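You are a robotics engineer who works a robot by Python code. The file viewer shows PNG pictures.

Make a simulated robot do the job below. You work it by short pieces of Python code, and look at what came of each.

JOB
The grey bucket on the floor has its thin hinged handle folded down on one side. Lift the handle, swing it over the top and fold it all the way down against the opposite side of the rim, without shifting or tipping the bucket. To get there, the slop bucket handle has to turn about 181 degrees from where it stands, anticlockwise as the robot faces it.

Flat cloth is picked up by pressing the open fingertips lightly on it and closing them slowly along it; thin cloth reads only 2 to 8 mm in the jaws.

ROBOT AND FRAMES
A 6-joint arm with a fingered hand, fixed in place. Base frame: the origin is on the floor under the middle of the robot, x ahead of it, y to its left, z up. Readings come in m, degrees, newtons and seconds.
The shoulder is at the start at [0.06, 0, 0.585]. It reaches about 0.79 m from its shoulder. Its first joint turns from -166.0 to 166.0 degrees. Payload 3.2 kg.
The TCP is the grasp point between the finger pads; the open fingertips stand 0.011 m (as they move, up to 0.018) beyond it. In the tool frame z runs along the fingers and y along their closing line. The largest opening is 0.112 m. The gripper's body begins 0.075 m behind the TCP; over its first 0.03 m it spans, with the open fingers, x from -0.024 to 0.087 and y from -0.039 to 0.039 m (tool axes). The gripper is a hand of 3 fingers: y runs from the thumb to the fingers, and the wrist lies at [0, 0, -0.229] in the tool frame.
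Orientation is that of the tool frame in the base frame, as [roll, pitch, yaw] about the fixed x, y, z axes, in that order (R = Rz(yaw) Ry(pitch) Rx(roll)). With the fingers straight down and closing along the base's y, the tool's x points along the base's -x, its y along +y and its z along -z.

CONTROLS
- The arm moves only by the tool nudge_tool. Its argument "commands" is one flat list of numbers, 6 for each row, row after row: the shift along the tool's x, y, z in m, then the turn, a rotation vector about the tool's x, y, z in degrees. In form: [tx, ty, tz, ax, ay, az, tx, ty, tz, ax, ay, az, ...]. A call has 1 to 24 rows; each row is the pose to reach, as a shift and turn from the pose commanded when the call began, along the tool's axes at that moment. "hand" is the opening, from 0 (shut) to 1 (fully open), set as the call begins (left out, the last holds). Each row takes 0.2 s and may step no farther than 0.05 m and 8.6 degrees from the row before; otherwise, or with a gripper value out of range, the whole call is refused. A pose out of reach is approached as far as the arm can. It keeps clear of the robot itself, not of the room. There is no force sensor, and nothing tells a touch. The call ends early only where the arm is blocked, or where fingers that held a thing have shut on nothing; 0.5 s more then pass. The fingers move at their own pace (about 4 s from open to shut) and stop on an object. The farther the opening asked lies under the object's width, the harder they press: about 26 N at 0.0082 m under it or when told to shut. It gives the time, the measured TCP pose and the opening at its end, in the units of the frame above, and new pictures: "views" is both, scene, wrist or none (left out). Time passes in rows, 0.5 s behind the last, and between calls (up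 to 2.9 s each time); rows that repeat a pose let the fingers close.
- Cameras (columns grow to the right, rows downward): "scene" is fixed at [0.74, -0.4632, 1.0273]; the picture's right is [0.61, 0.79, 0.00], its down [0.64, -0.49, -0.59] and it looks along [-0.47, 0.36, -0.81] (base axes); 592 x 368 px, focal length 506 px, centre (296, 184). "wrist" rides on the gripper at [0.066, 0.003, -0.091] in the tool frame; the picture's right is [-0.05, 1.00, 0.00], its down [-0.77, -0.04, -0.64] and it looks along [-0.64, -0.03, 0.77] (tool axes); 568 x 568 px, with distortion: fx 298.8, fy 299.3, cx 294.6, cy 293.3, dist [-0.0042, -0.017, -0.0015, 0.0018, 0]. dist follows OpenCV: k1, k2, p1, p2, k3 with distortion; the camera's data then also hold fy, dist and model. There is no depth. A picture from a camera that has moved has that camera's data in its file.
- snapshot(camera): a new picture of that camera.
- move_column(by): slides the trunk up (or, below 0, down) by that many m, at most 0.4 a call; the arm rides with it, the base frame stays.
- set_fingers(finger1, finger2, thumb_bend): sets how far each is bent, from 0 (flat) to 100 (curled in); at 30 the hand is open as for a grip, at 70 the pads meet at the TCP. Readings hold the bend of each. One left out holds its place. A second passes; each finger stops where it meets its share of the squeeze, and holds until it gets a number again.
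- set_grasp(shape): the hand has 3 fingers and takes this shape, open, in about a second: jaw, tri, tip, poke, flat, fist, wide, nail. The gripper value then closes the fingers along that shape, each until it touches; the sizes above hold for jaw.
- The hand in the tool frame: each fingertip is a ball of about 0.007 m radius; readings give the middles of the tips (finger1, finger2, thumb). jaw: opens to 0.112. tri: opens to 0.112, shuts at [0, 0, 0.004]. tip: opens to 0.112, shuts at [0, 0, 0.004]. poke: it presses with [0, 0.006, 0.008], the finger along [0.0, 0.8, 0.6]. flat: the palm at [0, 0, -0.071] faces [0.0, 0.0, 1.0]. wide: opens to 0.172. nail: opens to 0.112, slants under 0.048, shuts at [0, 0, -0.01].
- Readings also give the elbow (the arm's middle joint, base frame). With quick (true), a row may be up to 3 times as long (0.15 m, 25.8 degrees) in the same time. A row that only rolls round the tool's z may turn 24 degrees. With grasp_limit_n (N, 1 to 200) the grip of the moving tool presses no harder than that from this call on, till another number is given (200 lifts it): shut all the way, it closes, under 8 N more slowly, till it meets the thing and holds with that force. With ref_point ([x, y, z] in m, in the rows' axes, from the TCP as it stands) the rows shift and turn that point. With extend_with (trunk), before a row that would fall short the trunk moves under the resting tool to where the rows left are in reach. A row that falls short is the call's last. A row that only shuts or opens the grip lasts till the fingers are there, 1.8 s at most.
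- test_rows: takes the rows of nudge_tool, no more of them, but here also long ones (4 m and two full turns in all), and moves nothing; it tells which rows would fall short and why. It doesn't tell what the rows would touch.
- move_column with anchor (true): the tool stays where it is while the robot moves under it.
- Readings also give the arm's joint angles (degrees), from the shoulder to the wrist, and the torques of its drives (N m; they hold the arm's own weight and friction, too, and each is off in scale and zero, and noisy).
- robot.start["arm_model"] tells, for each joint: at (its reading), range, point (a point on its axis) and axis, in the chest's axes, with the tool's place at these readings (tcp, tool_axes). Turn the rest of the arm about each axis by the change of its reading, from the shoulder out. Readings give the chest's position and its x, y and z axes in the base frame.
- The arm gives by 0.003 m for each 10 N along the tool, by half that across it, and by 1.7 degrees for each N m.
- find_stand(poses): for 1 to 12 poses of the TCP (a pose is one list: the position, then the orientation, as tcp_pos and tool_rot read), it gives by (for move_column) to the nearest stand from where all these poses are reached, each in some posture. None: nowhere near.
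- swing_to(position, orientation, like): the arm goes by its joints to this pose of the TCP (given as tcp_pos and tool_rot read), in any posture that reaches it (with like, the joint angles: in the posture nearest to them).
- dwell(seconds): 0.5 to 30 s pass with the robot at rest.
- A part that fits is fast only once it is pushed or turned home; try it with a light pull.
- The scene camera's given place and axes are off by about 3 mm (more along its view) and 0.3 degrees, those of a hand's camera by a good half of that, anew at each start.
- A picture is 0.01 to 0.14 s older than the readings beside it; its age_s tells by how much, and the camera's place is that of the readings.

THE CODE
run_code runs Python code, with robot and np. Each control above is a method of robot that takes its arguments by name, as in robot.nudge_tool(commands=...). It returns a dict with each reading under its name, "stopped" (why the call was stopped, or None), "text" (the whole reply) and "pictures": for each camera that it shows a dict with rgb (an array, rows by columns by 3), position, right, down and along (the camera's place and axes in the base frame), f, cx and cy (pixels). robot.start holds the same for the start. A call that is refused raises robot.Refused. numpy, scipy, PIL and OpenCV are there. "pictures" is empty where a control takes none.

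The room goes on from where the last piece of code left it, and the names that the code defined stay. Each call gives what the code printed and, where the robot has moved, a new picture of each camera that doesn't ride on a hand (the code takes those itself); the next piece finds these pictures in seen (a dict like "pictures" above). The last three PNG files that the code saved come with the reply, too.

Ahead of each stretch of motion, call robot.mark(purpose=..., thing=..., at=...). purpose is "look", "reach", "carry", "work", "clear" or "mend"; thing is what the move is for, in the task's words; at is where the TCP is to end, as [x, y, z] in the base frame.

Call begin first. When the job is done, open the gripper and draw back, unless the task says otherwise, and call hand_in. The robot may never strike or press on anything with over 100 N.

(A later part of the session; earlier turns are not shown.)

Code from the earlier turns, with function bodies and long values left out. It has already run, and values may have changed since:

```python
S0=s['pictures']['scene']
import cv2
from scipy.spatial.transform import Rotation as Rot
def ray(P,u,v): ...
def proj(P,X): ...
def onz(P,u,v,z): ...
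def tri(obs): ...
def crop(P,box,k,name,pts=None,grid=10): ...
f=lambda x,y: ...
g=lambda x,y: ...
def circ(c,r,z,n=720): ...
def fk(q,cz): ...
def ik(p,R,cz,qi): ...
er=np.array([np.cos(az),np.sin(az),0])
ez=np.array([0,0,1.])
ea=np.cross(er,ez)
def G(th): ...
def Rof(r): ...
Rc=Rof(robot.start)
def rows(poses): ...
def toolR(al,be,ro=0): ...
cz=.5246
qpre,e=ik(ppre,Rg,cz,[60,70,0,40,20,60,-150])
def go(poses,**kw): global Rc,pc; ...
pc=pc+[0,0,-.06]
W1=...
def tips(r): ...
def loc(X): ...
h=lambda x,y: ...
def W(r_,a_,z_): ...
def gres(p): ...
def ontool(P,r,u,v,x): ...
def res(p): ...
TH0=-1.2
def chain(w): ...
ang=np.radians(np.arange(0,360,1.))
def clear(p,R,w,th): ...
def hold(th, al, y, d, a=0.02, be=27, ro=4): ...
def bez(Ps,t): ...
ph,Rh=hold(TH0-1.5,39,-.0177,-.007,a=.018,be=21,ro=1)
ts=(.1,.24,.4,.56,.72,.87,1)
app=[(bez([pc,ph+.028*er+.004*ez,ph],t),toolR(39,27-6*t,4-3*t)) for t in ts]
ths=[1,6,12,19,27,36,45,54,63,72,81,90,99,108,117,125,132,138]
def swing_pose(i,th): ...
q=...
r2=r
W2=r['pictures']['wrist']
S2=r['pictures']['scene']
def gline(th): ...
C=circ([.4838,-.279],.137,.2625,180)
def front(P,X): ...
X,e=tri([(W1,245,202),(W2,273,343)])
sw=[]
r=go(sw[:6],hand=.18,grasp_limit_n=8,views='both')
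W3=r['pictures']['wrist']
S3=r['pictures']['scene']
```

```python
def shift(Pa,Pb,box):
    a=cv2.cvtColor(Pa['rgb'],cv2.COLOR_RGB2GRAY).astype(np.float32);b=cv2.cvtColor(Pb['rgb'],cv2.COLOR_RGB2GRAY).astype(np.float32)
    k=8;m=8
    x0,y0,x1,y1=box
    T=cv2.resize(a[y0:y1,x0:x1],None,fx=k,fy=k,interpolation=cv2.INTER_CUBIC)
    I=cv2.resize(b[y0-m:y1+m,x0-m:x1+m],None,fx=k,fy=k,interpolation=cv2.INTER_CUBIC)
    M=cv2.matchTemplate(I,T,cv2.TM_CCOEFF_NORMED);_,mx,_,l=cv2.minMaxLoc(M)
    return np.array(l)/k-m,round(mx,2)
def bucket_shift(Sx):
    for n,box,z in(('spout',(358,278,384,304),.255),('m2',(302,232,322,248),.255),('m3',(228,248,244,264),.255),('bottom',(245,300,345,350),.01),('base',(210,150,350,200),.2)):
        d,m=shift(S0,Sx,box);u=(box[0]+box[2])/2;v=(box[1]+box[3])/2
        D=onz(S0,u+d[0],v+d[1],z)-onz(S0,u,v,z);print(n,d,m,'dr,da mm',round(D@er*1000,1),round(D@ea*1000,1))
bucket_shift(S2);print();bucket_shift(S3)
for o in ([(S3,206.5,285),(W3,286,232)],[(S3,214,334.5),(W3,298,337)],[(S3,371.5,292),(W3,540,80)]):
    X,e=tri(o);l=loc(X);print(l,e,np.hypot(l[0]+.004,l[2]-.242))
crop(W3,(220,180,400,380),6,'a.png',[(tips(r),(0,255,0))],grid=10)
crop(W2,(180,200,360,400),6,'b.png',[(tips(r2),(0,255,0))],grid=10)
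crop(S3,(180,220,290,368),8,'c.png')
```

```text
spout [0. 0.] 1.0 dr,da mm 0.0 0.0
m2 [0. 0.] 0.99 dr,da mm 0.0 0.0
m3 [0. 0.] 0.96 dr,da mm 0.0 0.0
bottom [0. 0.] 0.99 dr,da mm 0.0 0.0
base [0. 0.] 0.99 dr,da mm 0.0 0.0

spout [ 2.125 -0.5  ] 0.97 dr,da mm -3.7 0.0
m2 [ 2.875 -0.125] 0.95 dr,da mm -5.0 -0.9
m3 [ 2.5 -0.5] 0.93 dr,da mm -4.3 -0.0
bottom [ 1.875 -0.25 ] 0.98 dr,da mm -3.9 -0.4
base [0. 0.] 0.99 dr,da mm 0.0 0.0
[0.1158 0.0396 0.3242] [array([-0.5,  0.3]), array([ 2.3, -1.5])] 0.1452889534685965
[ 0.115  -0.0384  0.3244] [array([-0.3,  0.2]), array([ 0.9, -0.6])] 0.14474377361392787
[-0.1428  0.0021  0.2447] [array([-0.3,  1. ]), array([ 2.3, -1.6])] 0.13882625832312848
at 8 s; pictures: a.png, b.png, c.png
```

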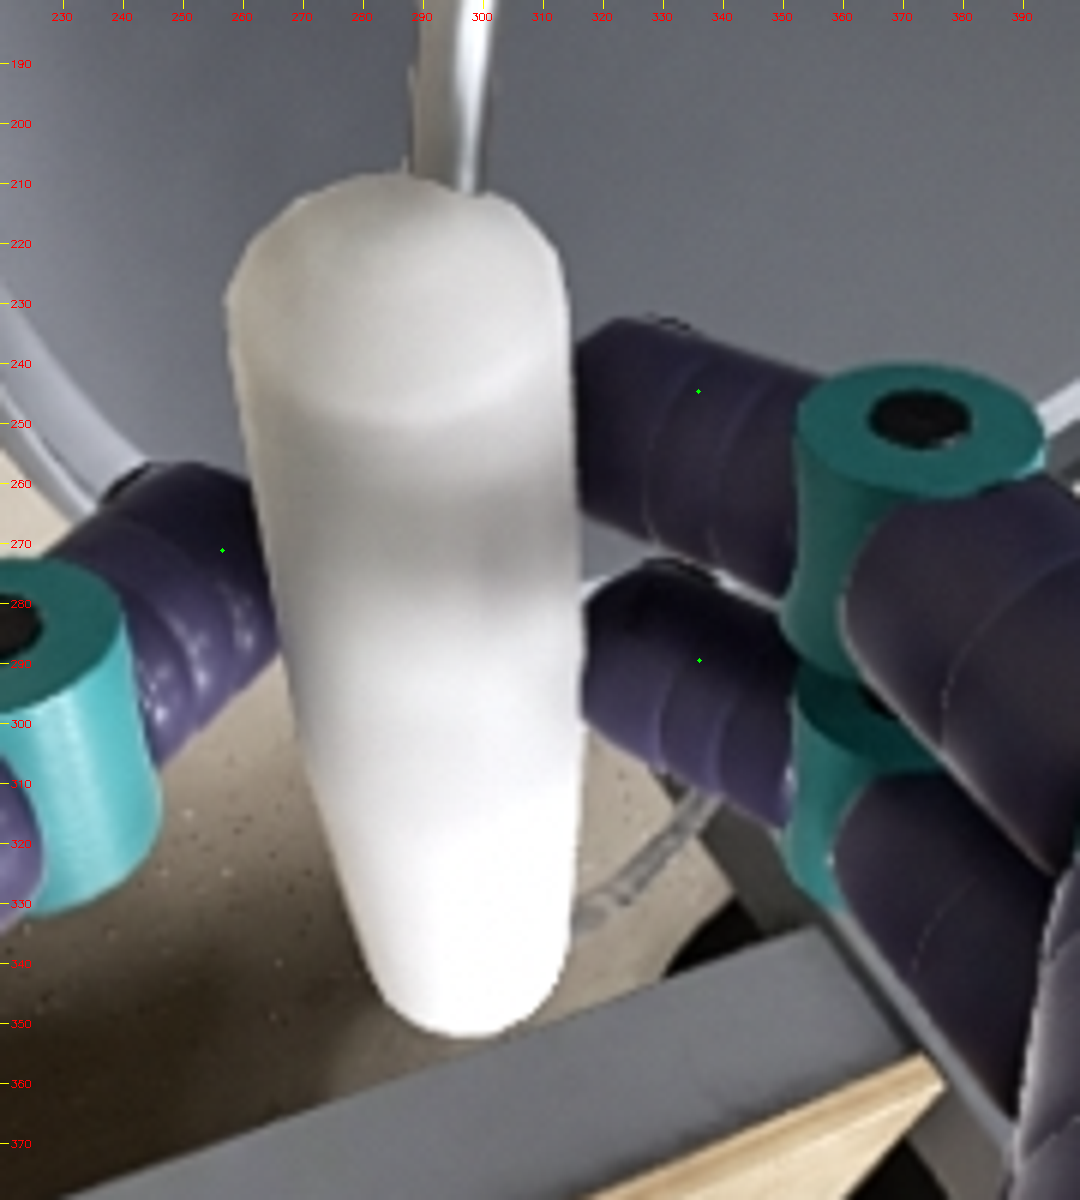

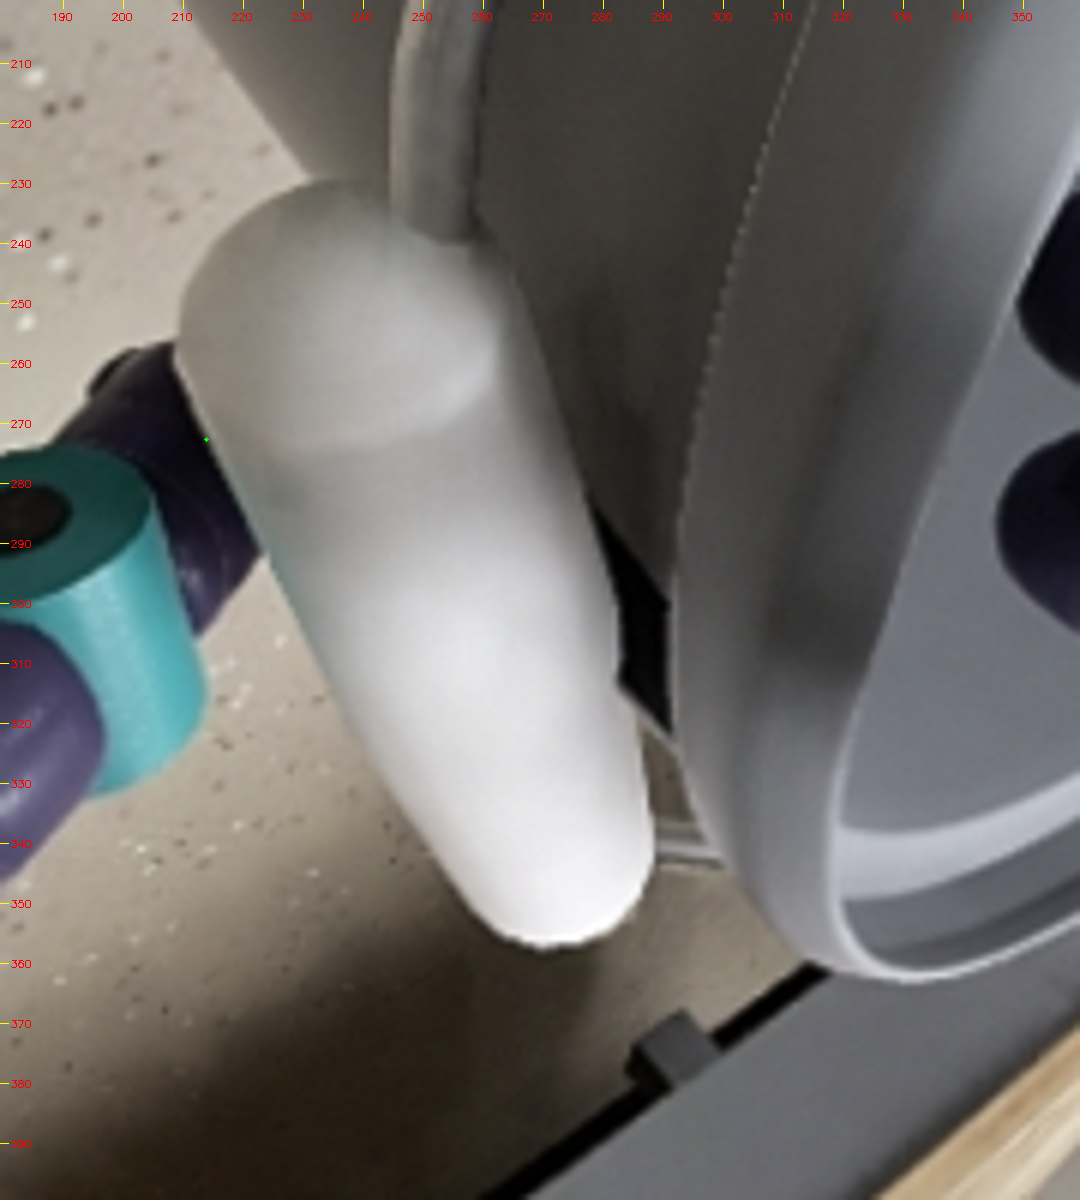

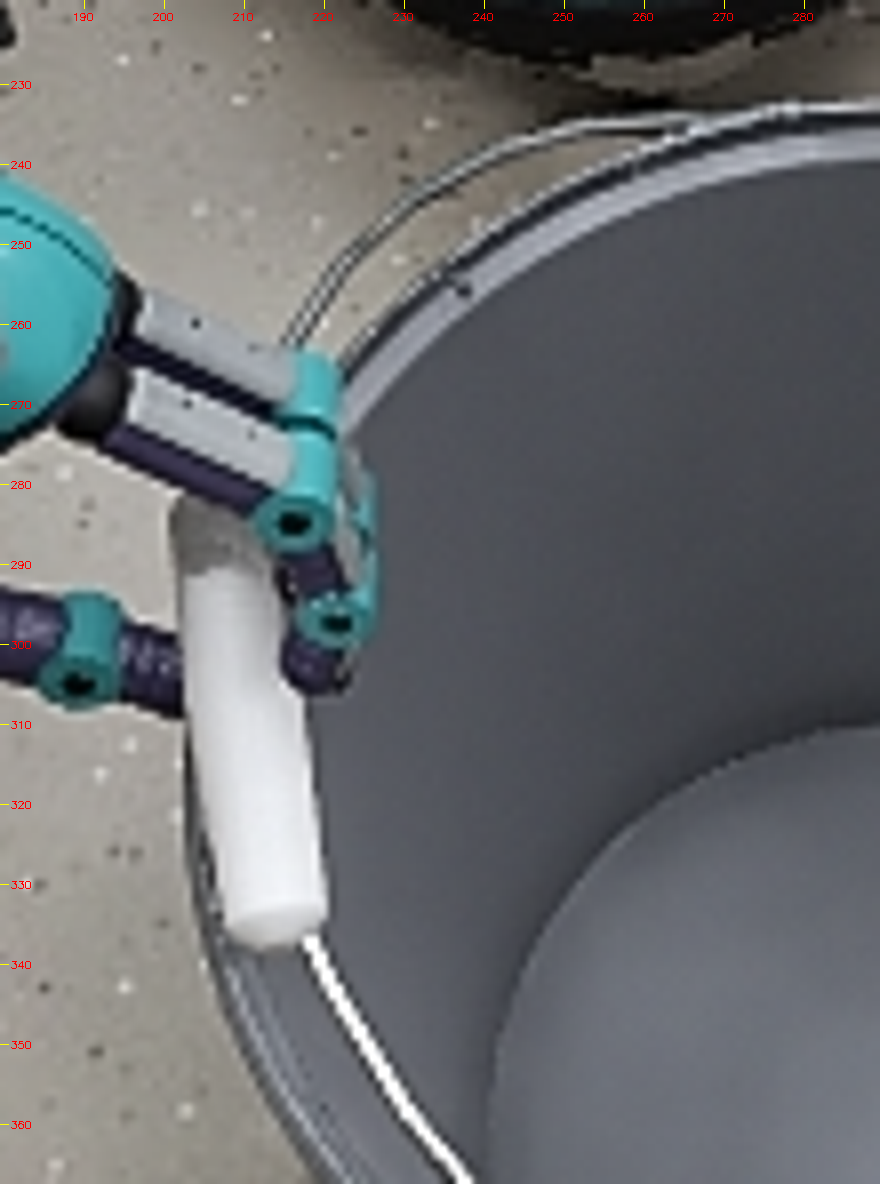

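```python
H=np.array([.483,-.278,.242])-.003*er; RH=.1475
al0=np.interp(36,[0,12,30,138,180],[39,38,31,-34,-50]);be0=np.interp(36,[10,70,138],[21,12,10])
print(al0,be0,loc(pc),loc(hold(34.7,al0,-.001,-.002,a=.018,be=be0,ro=0)[0]))
ths2=[39,45,52,60,68,76,84,92,100,108,116,124,131,137,142,145]
sw2=[];q=np.array(r['joint angles']);prev=(pc,Rc)
for th in ths2:
    al=np.interp(th,[34.7,76,92,145],[al0,al0-41.3,-22,-36])
    p,R=hold(th,al,np.interp(th,[76,124],[-.001,-.002]),np.interp(th,[72,124],[-.002,-.007]),a=.018,be=np.interp(th,[60,145],[be0,10]),ro=0)
    q,e=ik(p,R,cz,q);sw2.append((p,R))
    print(th,loc(p),q.round(0),round(e,1),round(Rot.from_matrix(R@prev[1].T).magnitude()*57.3,1));prev=(p,R)
t=robot.test_rows(commands=rows(sw2))['text'];print(t)
if t.startswith('every row'):
    r=go(sw2,views='both');r4=r
    W4=r['pictures']['wrist'];S4=r['pictures']['scene']
    C=circ(H[:2],.137,.2625,180)
    print(loc(tips(r)));bucket_shift(S4)
    crop(W4,(0,0,568,568),2,'a.png',[(front(W4,C),(255,0,0)),(gline(145),(0,0,255)),(tips(r),(0,255,0))],grid=50)
    crop(S4,(170,190,450,368),5,'b.png',[(C,(255,0,0)),(gline(145),(0,0,255)),(tips(r),(0,255,0))])
```

```text
27.38888888888889 17.1 [0.1193 0.018  0.3245] [0.1195 0.018  0.3247]
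39 [0.1129 0.018  0.3334] [  58.   56.    0.   69.   16.   67. -158.] 0.0 4.3
45 [0.1028 0.018  0.3447] [  55.   51.    0.   76.   15.   59. -153.] 0.0 6.0
52 [0.0895 0.018  0.3564] [  50.   46.    0.   82.   11.   50. -144.] 0.0 7.0
60 [0.0727 0.018  0.3678] [  45.   41.    0.   88.    3.   42. -131.] 0.0 8.0
68 [0.0545 0.018  0.3767] [  39.   38.    0.   92.  -13.   38. -113.] 0.0 8.0
76 [0.0353 0.018  0.3826] [ 32.  37.   0.  94. -31.  38. -94.] 0.0 8.0
84 [0.0153 0.018  0.3853] [ 27.  37.   0.  94. -40.  42. -84.] 0.0 4.1
92 [-0.0049  0.018   0.3853] [ 23.  38.   0.  94. -48.  46. -77.] 0.0 4.1
100 [-0.0251  0.018   0.3824] [ 19.  39.   0.  93. -51.  49. -73.] 0.0 2.2
108 [-0.0447  0.018   0.3766] [ 15.  41.   0.  91. -54.  53. -70.] 0.0 2.2
116 [-0.0633  0.018   0.3682] [ 12.  43.   0.  89. -57.  57. -67.] 0.0 2.2
124 [-0.0807  0.018   0.3572] [  9.  46.   0.  87. -59.  60. -65.] 0.0 2.2
131 [-0.0947  0.018   0.3463] [  7.  49.   0.  84. -61.  63. -64.] 0.0 1.9
137 [-0.1056  0.018   0.3357] [  5.  52.   0.  81. -62.  66. -63.] 0.0 1.7
142 [-0.1138  0.018   0.3259] [  4.  55.   0.  79. -63.  68. -62.] 0.0 1.4
145 [-0.1183  0.018   0.3198] [  3.  56.   0.  78. -64.  69. -62.] 0.0 0.8
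every row is in reach
fingertips at the last pose, as now bent (base frame): [[0.513, -0.148, 0.307], [0.532, -0.154, 0.31], [0.512, -0.173, 0.327]]
t: 12.2
tcp_pos: [0.5175, -0.1597, 0.3208]
tool_rot: [-143.7, 8.4, 161.3]
width: 0.0202
shape: jaw
bend: [63.0, 62.0, 63.0]
fingertips: [[0.0093, 0.0151, 0.0047], [-0.0091, 0.0166, 0.0052], [-0.0004, -0.0179, 0.0043]]
joint angles: [2.8, 56.2, 0.0, 78.1, -63.8, 68.7, -61.6]
joint torques: [-0.11, -9.99, -0.77, -4.64, -0.23, -0.03, -0.01]
elbow: [0.3241, -0.0151, 0.66]
joints allow a turn about the tool's z of: [230.0, -110.0]
trunk travel left (down, up): [-0.008, 0.582]
chest position: [0.0006, 0.0002, 0.5252]
chest axes: [[1.0, 0.0, 0.0], [0.0, 1.0, 0.0], [0.0, 0.0, 1.0]]
err [0.0006 0.0004 0.001 ] [ 0.01 -0.34 -0.1 ]
[[-0.1276  0.0259  0.3069]
 [-0.1303  0.0077  0.3083]
 [-0.102   0.0166  0.3279]]
spout [-7.875 -4.125] 0.71 dr,da mm 10.3 10.0
m2 [ 5.25 -0.25] 0.92 dr,da mm -9.1 -1.6
m3 [ 4.75 -1.  ] 0.93 dr,da mm -8.3 0.0
bottom [ 3.5 -0.5] 0.99 dr,da mm -7.3 -0.6
base [0. 0.] 1.0 dr,da mm 0.0 0.0
at 12 s; pictures: scene, a.png, b.png
```

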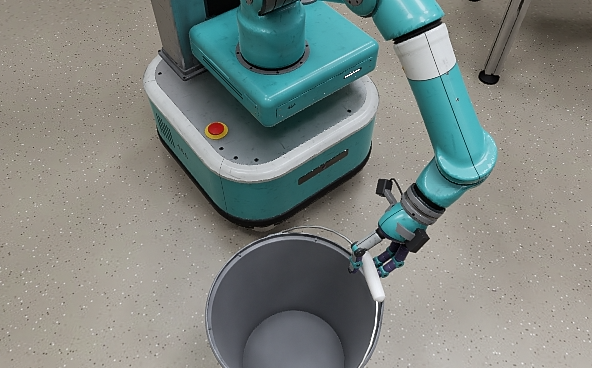

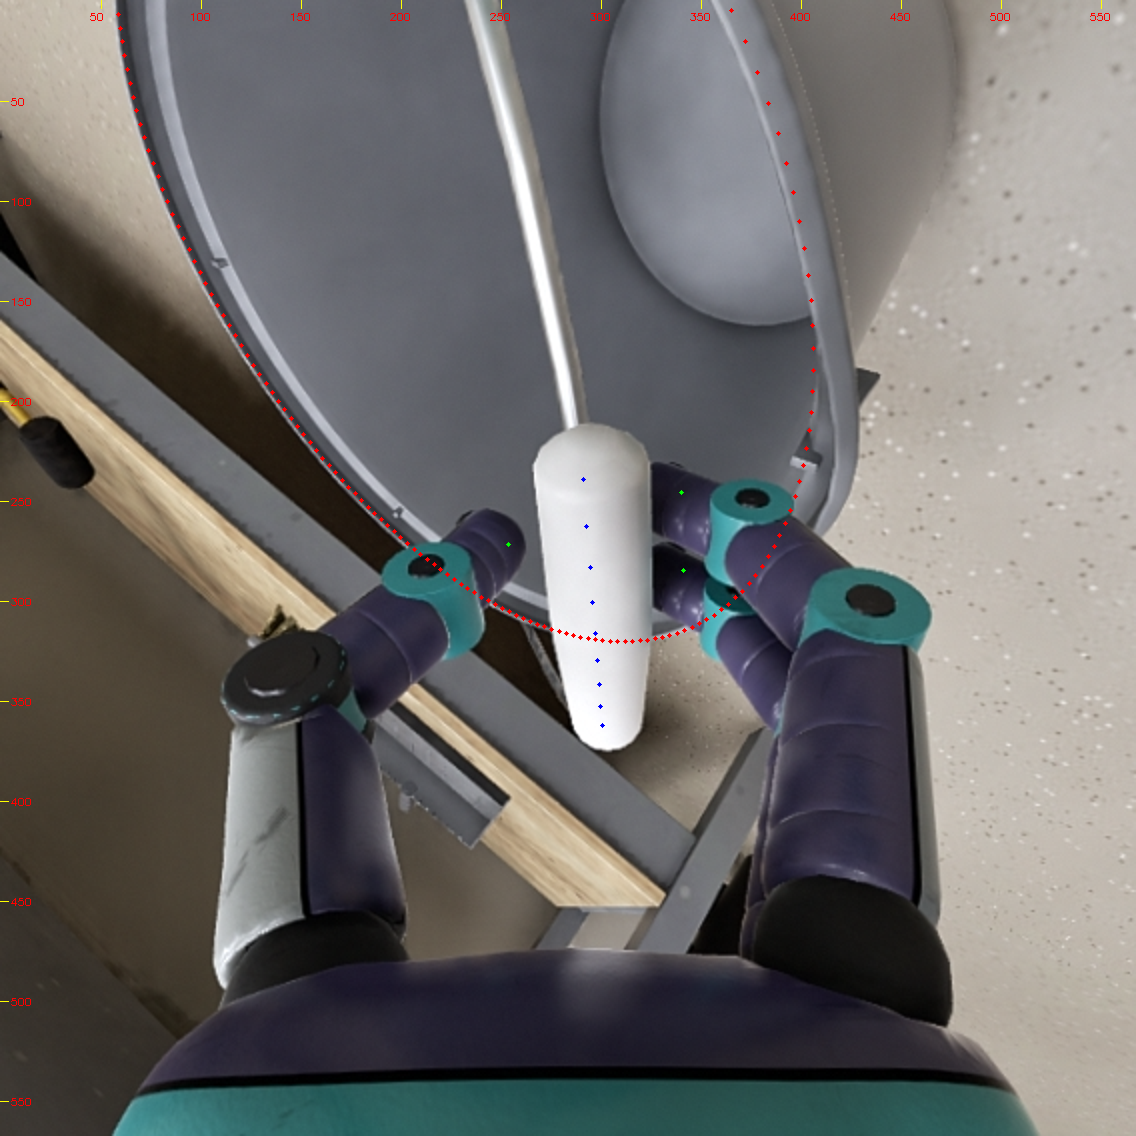

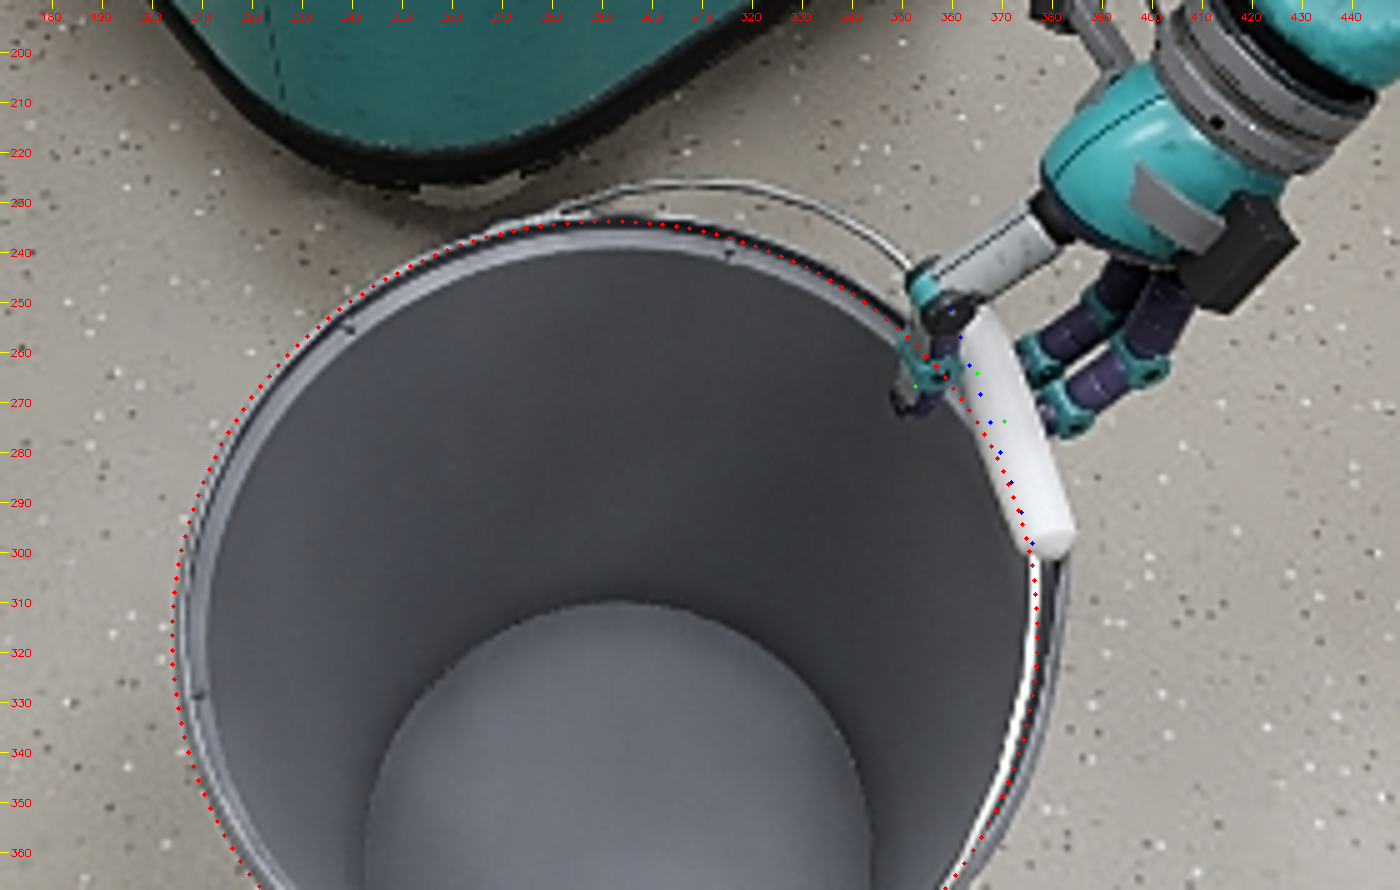

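```python
H=np.array([.483,-.278,.242])-.007*er
for o in ([(S4,364.5,254),(W4,295.5,230)],[(S4,380,298),(W4,304,360)],[(S4,209.3,328.5),(W4,110,131)]):
    X,e=tri(o);l=loc(X);print(l,e,np.hypot(l[0],l[2]-.242),np.degrees(np.arctan2(l[2]-.242,l[0])))
print(loc(tips(r)))
crop(W4,(340,0,480,300),4,'a.png',grid=10)
print('top',loc(np.array([onz(W4,u,v,.263) for u,v in[(362,10),(381,50),(396,100),(407,150),(414,190),(417,220),(414,250)]])))
print('low',loc(np.array([onz(W4,u,v,.25) for u,v in[(388,10),(402,50),(414,100),(424,150),(428,190),(429,220),(424,250)]])))
print('far',loc(np.array([onz(W4,u,v,.263) for u,v in[(59,10),(80,100),(130,200),(180,263)]])))
print('mark',loc(onz(W4,403,230,.253)),loc(onz(W4,110,131,.253)),loc(onz(W4,199,256,.253)))
```

```text
[-0.1202  0.0384  0.3232] [array([-2.8, -1.1]), array([11.1, 10.7])] 0.1450568164547947 145.9593699376228
[-0.1204 -0.0399  0.3253] [array([-1.8, -0.1]), array([3.8, 3.8])] 0.14640713780413847 145.3221720743804
[0.1349 0.0005 0.2543] [array([-0.1, -0.2]), array([0.5, 0.4])] 0.13545958806965272 5.209746586694331
[[-0.1236  0.0259  0.3069]
 [-0.1263  0.0077  0.3083]
 [-0.098   0.0166  0.3279]]
top [[-0.1024  0.0841  0.263 ]
 [-0.1107  0.074   0.263 ]
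 [-0.1189  0.06    0.263 ]
 [-0.1269  0.0438  0.263 ]
 [-0.1335  0.0287  0.263 ]
 [-0.1383  0.0155  0.263 ]
 [-0.1412 -0.0009  0.263 ]]
low [[-0.1059  0.0827  0.25  ]
 [-0.1132  0.0719  0.25  ]
 [-0.1214  0.0568  0.25  ]
 [-0.1301  0.0394  0.25  ]
 [-0.1365  0.0229  0.25  ]
 [-0.1412  0.0084  0.25  ]
 [-0.1438 -0.0094  0.25  ]]
far [[ 0.1104  0.0854  0.263 ]
 [ 0.1431  0.0272  0.263 ]
 [ 0.1457 -0.0668  0.263 ]
 [ 0.1009 -0.1348  0.263 ]]
mark [-0.1312  0.0004  0.253 ] [ 0.1386 -0.0002  0.253 ] [ 0.072  -0.1175  0.253 ]
at 12 s; pictures: a.png
```

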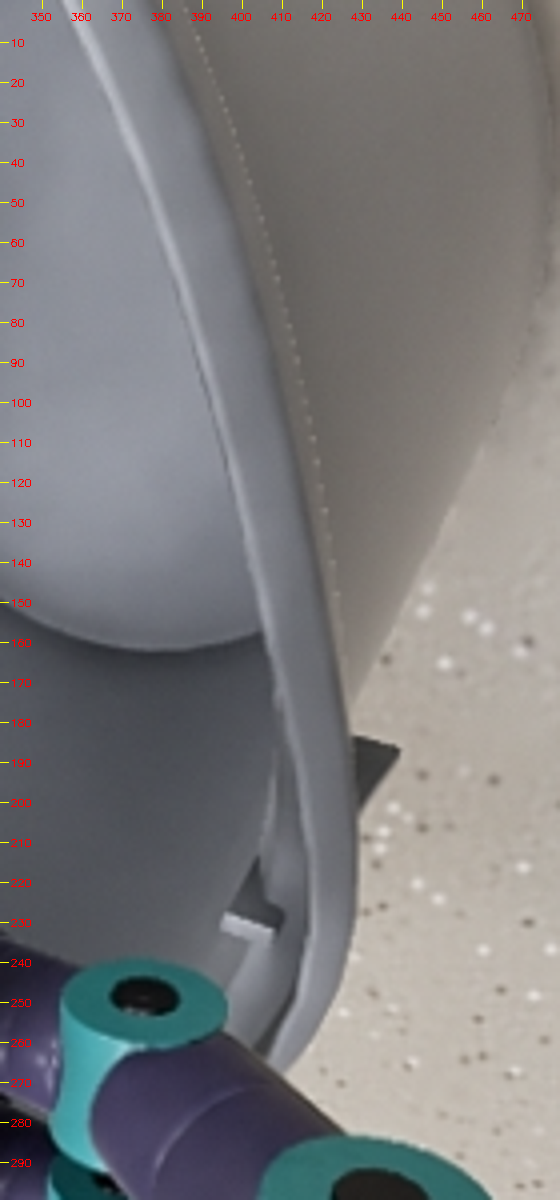

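```python
s=robot.snapshot(camera='scene'); w=robot.snapshot(camera='wrist')
S5=s['pictures']['scene']; W5=w['pictures']['wrist']
print({k:v for k,v in W4.items() if k!='rgb'});print({k:v for k,v in W5.items() if k!='rgb'})
print([k for k in w])
print(shift(W4,W5,(390,180,445,260)),shift(W4,W5,(90,110,130,150)),shift(W4,W5,(260,200,330,260)),shift(W4,W5,(470,50,550,150)),shift(S4,S5,(372,285,390,305)),shift(S4,S5,(380,205,430,250)))
bucket_shift(S5)
C=circ(H[:2],.137,.2625,180)
crop(W5,(0,0,568,568),2,'a.png',[(front(W5,C),(255,0,0)),(gline(145),(0,0,255)),(tips(r),(0,255,0))],grid=50)
crop(S5,(330,220,420,320),11,'b.png',[(C,(255,0,0)),(gline(145),(0,0,255)),(tips(r),(0,255,0))])
```

```text
{'position': array([ 0.463 , -0.0837,  0.3825]), 'right': array([ 0.3843,  0.7197, -0.5782]), 'down': array([0.759 , 0.1101, 0.6417]), 'along': array([ 0.5255, -0.6854, -0.504 ]), 'f': 298.8, 'cx': 294.6, 'cy': 293.3, 'fy': 299.3, 'dist': array([-0.0042, -0.017 , -0.0015,  0.0018,  0.    ]), 'model': 'radial', 'age_s': 0.045}
{'position': array([ 0.463 , -0.0837,  0.3825]), 'right': array([ 0.3843,  0.7197, -0.5782]), 'down': array([0.759 , 0.1101, 0.6417]), 'along': array([ 0.5255, -0.6854, -0.504 ]), 'f': 298.8, 'cx': 294.6, 'cy': 293.3, 'fy': 299.3, 'dist': array([-0.0042, -0.017 , -0.0015,  0.0018,  0.    ]), 'model': 'radial', 'age_s': 0.045}
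['stopped', 'text', 'taken', 'pictures']
(array([0., 0.]), 1.0) (array([0., 0.]), 1.0) (array([0., 0.]), 1.0) (array([0., 0.]), 1.0) (array([0., 0.]), 1.0) (array([0., 0.]), 1.0)
spout [-7.875 -4.   ] 0.71 dr,da mm 10.4 9.8
m2 [ 5.25 -0.25] 0.92 dr,da mm -9.1 -1.6
m3 [ 4.75 -1.  ] 0.93 dr,da mm -8.3 0.0
bottom [ 3.5 -0.5] 0.99 dr,da mm -7.3 -0.6
base [0. 0.] 1.0 dr,da mm 0.0 0.0
at 12 s; pictures: a.png, b.png
```

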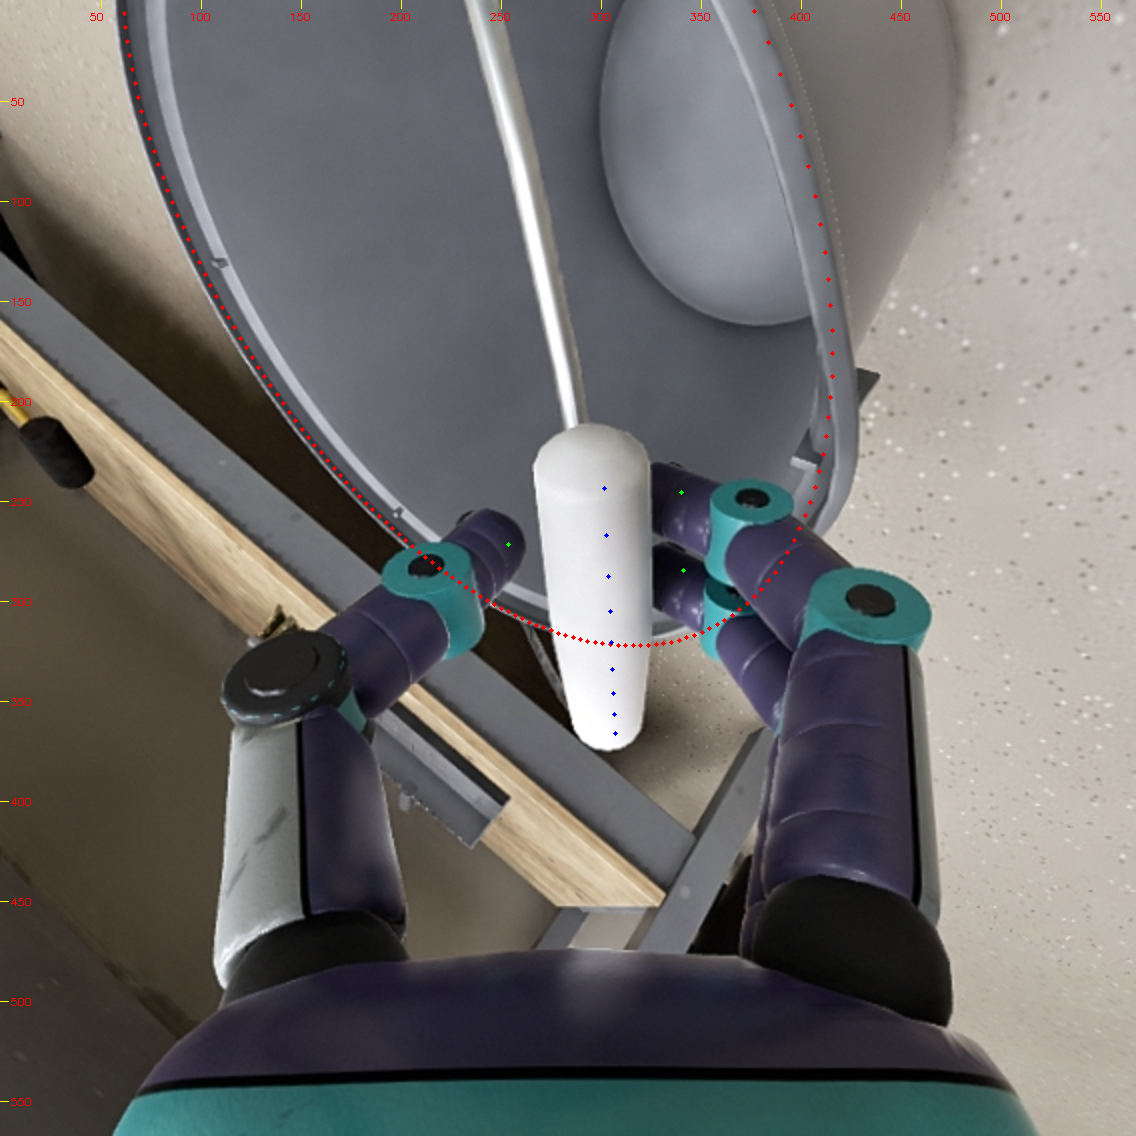

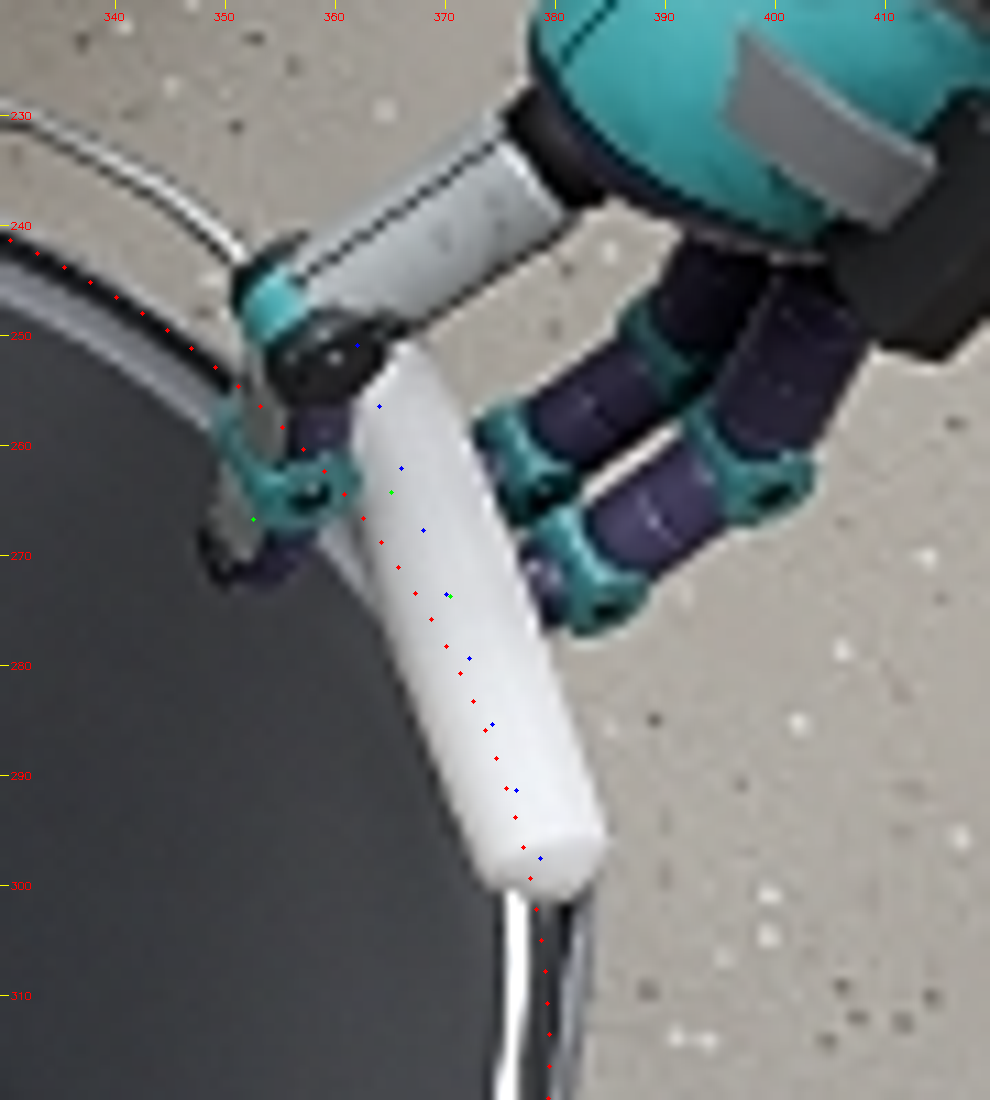

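```python
H=np.array([.483,-.278,.242])-.0035*er
rr=.138+.0105*np.exp(-((np.degrees(ang)-180)/15)**2)
BUCKET=np.concatenate([H*[1,1,0]+np.outer((rr-dr)*np.cos(ang),er)+np.outer((rr-dr)*np.sin(ang),ea)+z*ez for dr,z in[(0,.264),(0,.257),(0,.25),(.01,.252),(.004,.243),(.007,.235),(.009,.225),(.011,.21)]])
f2now=pc+Rc@np.array([-.01,.0167,.004]);l=loc(f2now);print(l,np.hypot(l[0],l[2]-.242),np.degrees(np.arctan2(l[2]-.242,l[0])))
tf=[154.8,157,160,163.3,167,171,175,179,183,186.3,188.5]
rho=[.146,.1475,.1495,.152,.154,.155,.155,.155,.155,.155,.155]
low=[];q=np.array(r['joint angles'])
for i,(t_,ro_) in enumerate(zip(tf,rho)):
    w=min(.047,.020+.0056*(i+1));s=(t_-153)/(188.5-153)
    R=toolR(-36-9*s,10,0)
    F=H+ro_*(np.cos(np.radians(t_))*er+np.sin(np.radians(t_))*ez)+np.interp(t_,[153,169],[.0075,.017])*ea
    p=F-R@np.array([-.01,w/2+.0066,.004]);low.append((p,R));q,e=ik(p,R,cz,q)
    print(t_,round(w,3),loc(p),clear(p,R,w,min(180.3,t_-5.7)),q.round(0))
print(clear(*low[-1],.047,168))
print(robot.test_rows(commands=rows(low))['text'])
```

```text
[-0.13    0.0075  0.3082] 0.14588502322034294 153.01340562954056
154.8 0.026 [-0.1178  0.0191  0.3175] {'f1': (0.4, 31.7), 'f2': (-1.3, 35.9), 'th': (12.6, 69.0)} [  3.  57.   0.  78. -64.  69. -62.]
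157 0.031 [-0.1194  0.0204  0.3148] {'f1': (0.1, 26.4), 'f2': (-1.3, 30.4), 'th': (17.3, 68.2)} [  2.  57.   0.  78. -65.  70. -61.]
160 0.037 [-0.1221  0.0222  0.3102] {'f1': (0.1, 19.4), 'f2': (-1.1, 22.8), 'th': (21.8, 65.3)} [  2.  58.   0.  77. -66.  70. -60.]
163.3 0.042 [-0.1252  0.0242  0.3047] {'f1': (0.5, 12.4), 'f2': (-0.4, 14.7), 'th': (26.0, 61.4)} [  1.  59.   0.  77. -66.  71. -59.]
167 0.047 [-0.1282  0.0264  0.2975] {'f1': (1.0, 6.6), 'f2': (0.3, 6.2), 'th': (29.5, 55.7)} [  0.  61.   0.  76. -67.  72. -58.]
171 0.047 [-0.1317  0.0275  0.2875] {'f1': (1.5, 5.4), 'f2': (0.8, 0.5), 'th': (29.0, 45.6)} [ -1.  63.   0.  75. -68.  72. -57.]
175 0.047 [-0.1334  0.0275  0.2771] {'f1': (1.5, 6.9), 'f2': (0.8, 1.6), 'th': (29.3, 36.9)} [ -1.  65.   0.  74. -69.  73. -57.]
179 0.047 [-0.1343  0.0275  0.2667] {'f1': (1.4, 9.1), 'f2': (0.7, 3.4), 'th': (29.6, 29.3)} [ -2.  67.   0.  72. -70.  74. -56.]
183 0.047 [-0.1345  0.0275  0.2562] {'f1': (1.3, 13.9), 'f2': (0.6, 8.7), 'th': (30.0, 23.4)} [ -2.  69.   0.  70. -71.  75. -56.]
186.3 0.047 [-0.1341  0.0275  0.2476] {'f1': (1.8, 15.0), 'f2': (1.1, 9.9), 'th': (29.9, 17.4)} [ -2.  71.   0.  69. -72.  75. -55.]
188.5 0.047 [-0.1336  0.0275  0.2419] {'f1': (6.4, 15.7), 'f2': (5.7, 10.2), 'th': (27.3, 14.5)} [ -2.  73.   0.  68. -72.  76. -55.]
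{'f1': (33.7, 15.7), 'f2': (33.3, 10.2), 'th': (9.0, 14.5)}
every row is in reach
fingertips at the last pose, as now bent (base frame): [[0.51, -0.132, 0.227], [0.529, -0.138, 0.228], [0.509, -0.157, 0.252]]
at 12 s; pictures: scene
```

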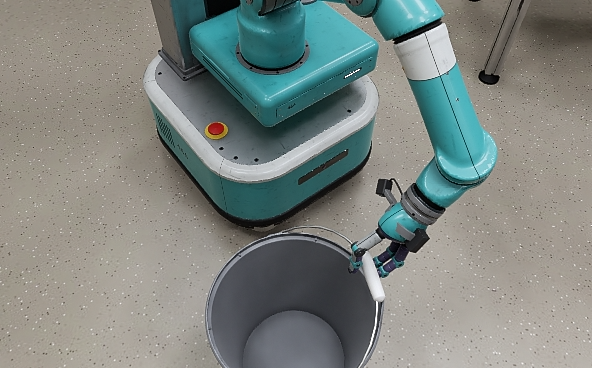

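```python
rho=[.1465,.149,.1525,.156,.159,.1605,.1605,.160,.159,.159,.159]
low=[];q=np.array(r['joint angles'])
for i,(t_,ro_) in enumerate(zip(tf,rho)):
    w=min(.047,.020+.0056*(i+1));s=(t_-153)/(188.5-153);k=min(1,(t_-153)/15)
    R=toolR(-36-9*s,10+7*k,-13*k)
    F=H+ro_*(np.cos(np.radians(t_))*er+np.sin(np.radians(t_))*ez)+(.0075+.0085*k)*ea
    p=F-R@np.array([-.01,w/2+.0066,.004]);low.append((p,R));q,e=ik(p,R,cz,q)
    print(t_,round(w,3),loc(p+R@np.array([.01,w/2+.0066,.004])),clear(p,R,w,min(180.3,t_-5.7)),q.round(0))
print(clear(*low[-1],.047,168))
print(robot.test_rows(commands=rows(low))['text'])
```

```text
154.8 0.026 [-0.1299  0.0282  0.3017] {'f1': (0.1, 32.0), 'f2': (-1.3, 36.0), 'th': (12.5, 69.5)} [  2.  56.   0.  79. -65.  68. -62.]
157 0.031 [-0.1337  0.0293  0.2977] {'f1': (-0.6, 27.2), 'f2': (-1.2, 30.6), 'th': (16.8, 69.3)} [  2.  56.   0.  80. -66.  67. -62.]
160 0.037 [-0.1388  0.0308  0.2918] {'f1': (-0.9, 20.9), 'f2': (-0.3, 23.4), 'th': (20.6, 67.1)} [  1.  57.   0.  81. -68.  66. -61.]
163.3 0.042 [-0.1438  0.0324  0.2848] {'f1': (-0.8, 14.3), 'f2': (1.3, 16.0), 'th': (24.4, 64.0)} [  0.  57.   0.  82. -70.  66. -61.]
167 0.047 [-0.1481  0.0342  0.2762] {'f1': (-0.5, 8.0), 'f2': (3.1, 9.2), 'th': (27.2, 58.9)} [ -1.  58.   0.  83. -73.  65. -61.]
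171 0.047 [-0.1514  0.0346  0.2657] {'f1': (0.2, 5.1), 'f2': (4.1, 5.5), 'th': (26.2, 48.6)} [ -2.  60.   0.  82. -74.  65. -60.]
175 0.047 [-0.1527  0.0346  0.2547] {'f1': (0.5, 6.4), 'f2': (4.1, 6.5), 'th': (26.1, 39.3)} [ -2.  63.   0.  80. -75.  66. -59.]
179 0.047 [-0.1528  0.0346  0.2436] {'f1': (0.3, 7.7), 'f2': (3.7, 7.5), 'th': (26.4, 31.4)} [ -3.  65.   0.  79. -76.  67. -59.]
183 0.047 [-0.1516  0.0346  0.2327] {'f1': (-0.1, 12.1), 'f2': (3.1, 11.8), 'th': (27.3, 25.8)} [ -3.  67.   0.  77. -77.  68. -58.]
186.3 0.047 [-0.1508  0.0346  0.2236] {'f1': (0.5, 13.3), 'f2': (3.7, 13.6), 'th': (26.9, 19.9)} [ -3.  69.   0.  76. -78.  68. -58.]
188.5 0.047 [-0.15    0.0346  0.2177] {'f1': (5.1, 13.9), 'f2': (8.4, 13.8), 'th': (23.7, 16.8)} [ -3.  70.   0.  75. -78.  69. -58.]
{'f1': (32.6, 13.9), 'f2': (36.2, 13.8), 'th': (5.0, 16.8)}
every row is in reach
fingertips at the last pose, as now bent (base frame): [[0.515, -0.134, 0.228], [0.535, -0.135, 0.228], [0.522, -0.157, 0.254]]
at 12 s; pictures: scene
```

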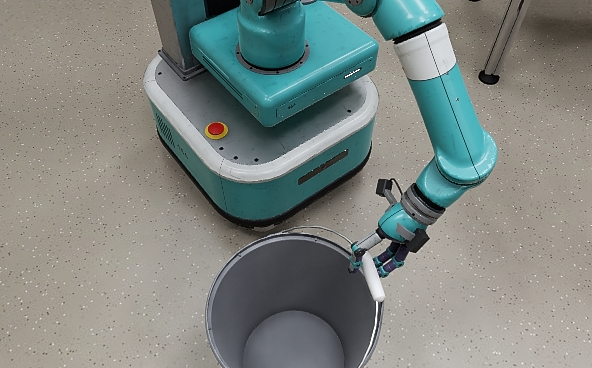

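```python
robot.mark(purpose='work',thing='bucket handle',at=[float(x) for x in low[-1][0]])
r=go(low,hand=.42,views='both');r6=r
W6=r['pictures']['wrist'];S6=r['pictures']['scene']
C=circ(H[:2],.137,.2625,180)
print(loc(tips(r)));bucket_shift(S6)
crop(W6,(0,0,568,568),2,'a.png',[(front(W6,C),(255,0,0)),(gline(180),(0,0,255)),(tips(r),(0,255,0))],grid=50)
crop(S6,(170,190,450,368),5,'b.png',[(gline(180),(0,0,255)),(tips(r),(0,255,0))])
```

```text
t: 14.9
tcp_pos: [0.5211, -0.1414, 0.2417]
tool_rot: [-132.5, 2.5, 176.5]
width: 0.0462
shape: jaw
bend: [54.0, 53.0, 54.0]
fingertips: [[0.0095, 0.0298, 0.0039], [-0.0097, 0.0291, 0.0043], [-0.0003, -0.0311, 0.0039]]
joint angles: [-3.3, 70.4, 0.0, 74.9, -78.4, 68.7, -57.2]
joint torques: [-0.18, -9.7, -0.7, -3.93, -0.26, 0.05, -0.06]
elbow: [0.3489, 0.0173, 0.5918]
joints allow a turn about the tool's z of: [230.0, -110.0]
trunk travel left (down, up): [-0.008, 0.582]
chest position: [0.0006, 0.0002, 0.5252]
chest axes: [[1.0, 0.0, 0.0], [0.0, 1.0, -0.0001], [0.0, 0.0001, 1.0]]
err [-0.002   0.0004 -0.0012] [-0.1  -0.07 -0.16]
[[-0.1497  0.036   0.2167]
 [-0.1558  0.0178  0.2178]
 [-0.1141  0.014   0.262 ]]
spout [ 4.125 -0.25 ] 0.62 dr,da mm -6.7 -1.1
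m2 [ 5.125 -0.25 ] 0.93 dr,da mm -8.9 -1.6
m3 [ 4.75 -1.  ] 0.93 dr,da mm -8.3 0.0
bottom [ 3.375 -0.5  ] 0.99 dr,da mm -7.1 -0.6
base [0. 0.] 1.0 dr,da mm 0.0 0.0
at 15 s; pictures: scene, a.png, b.png
```

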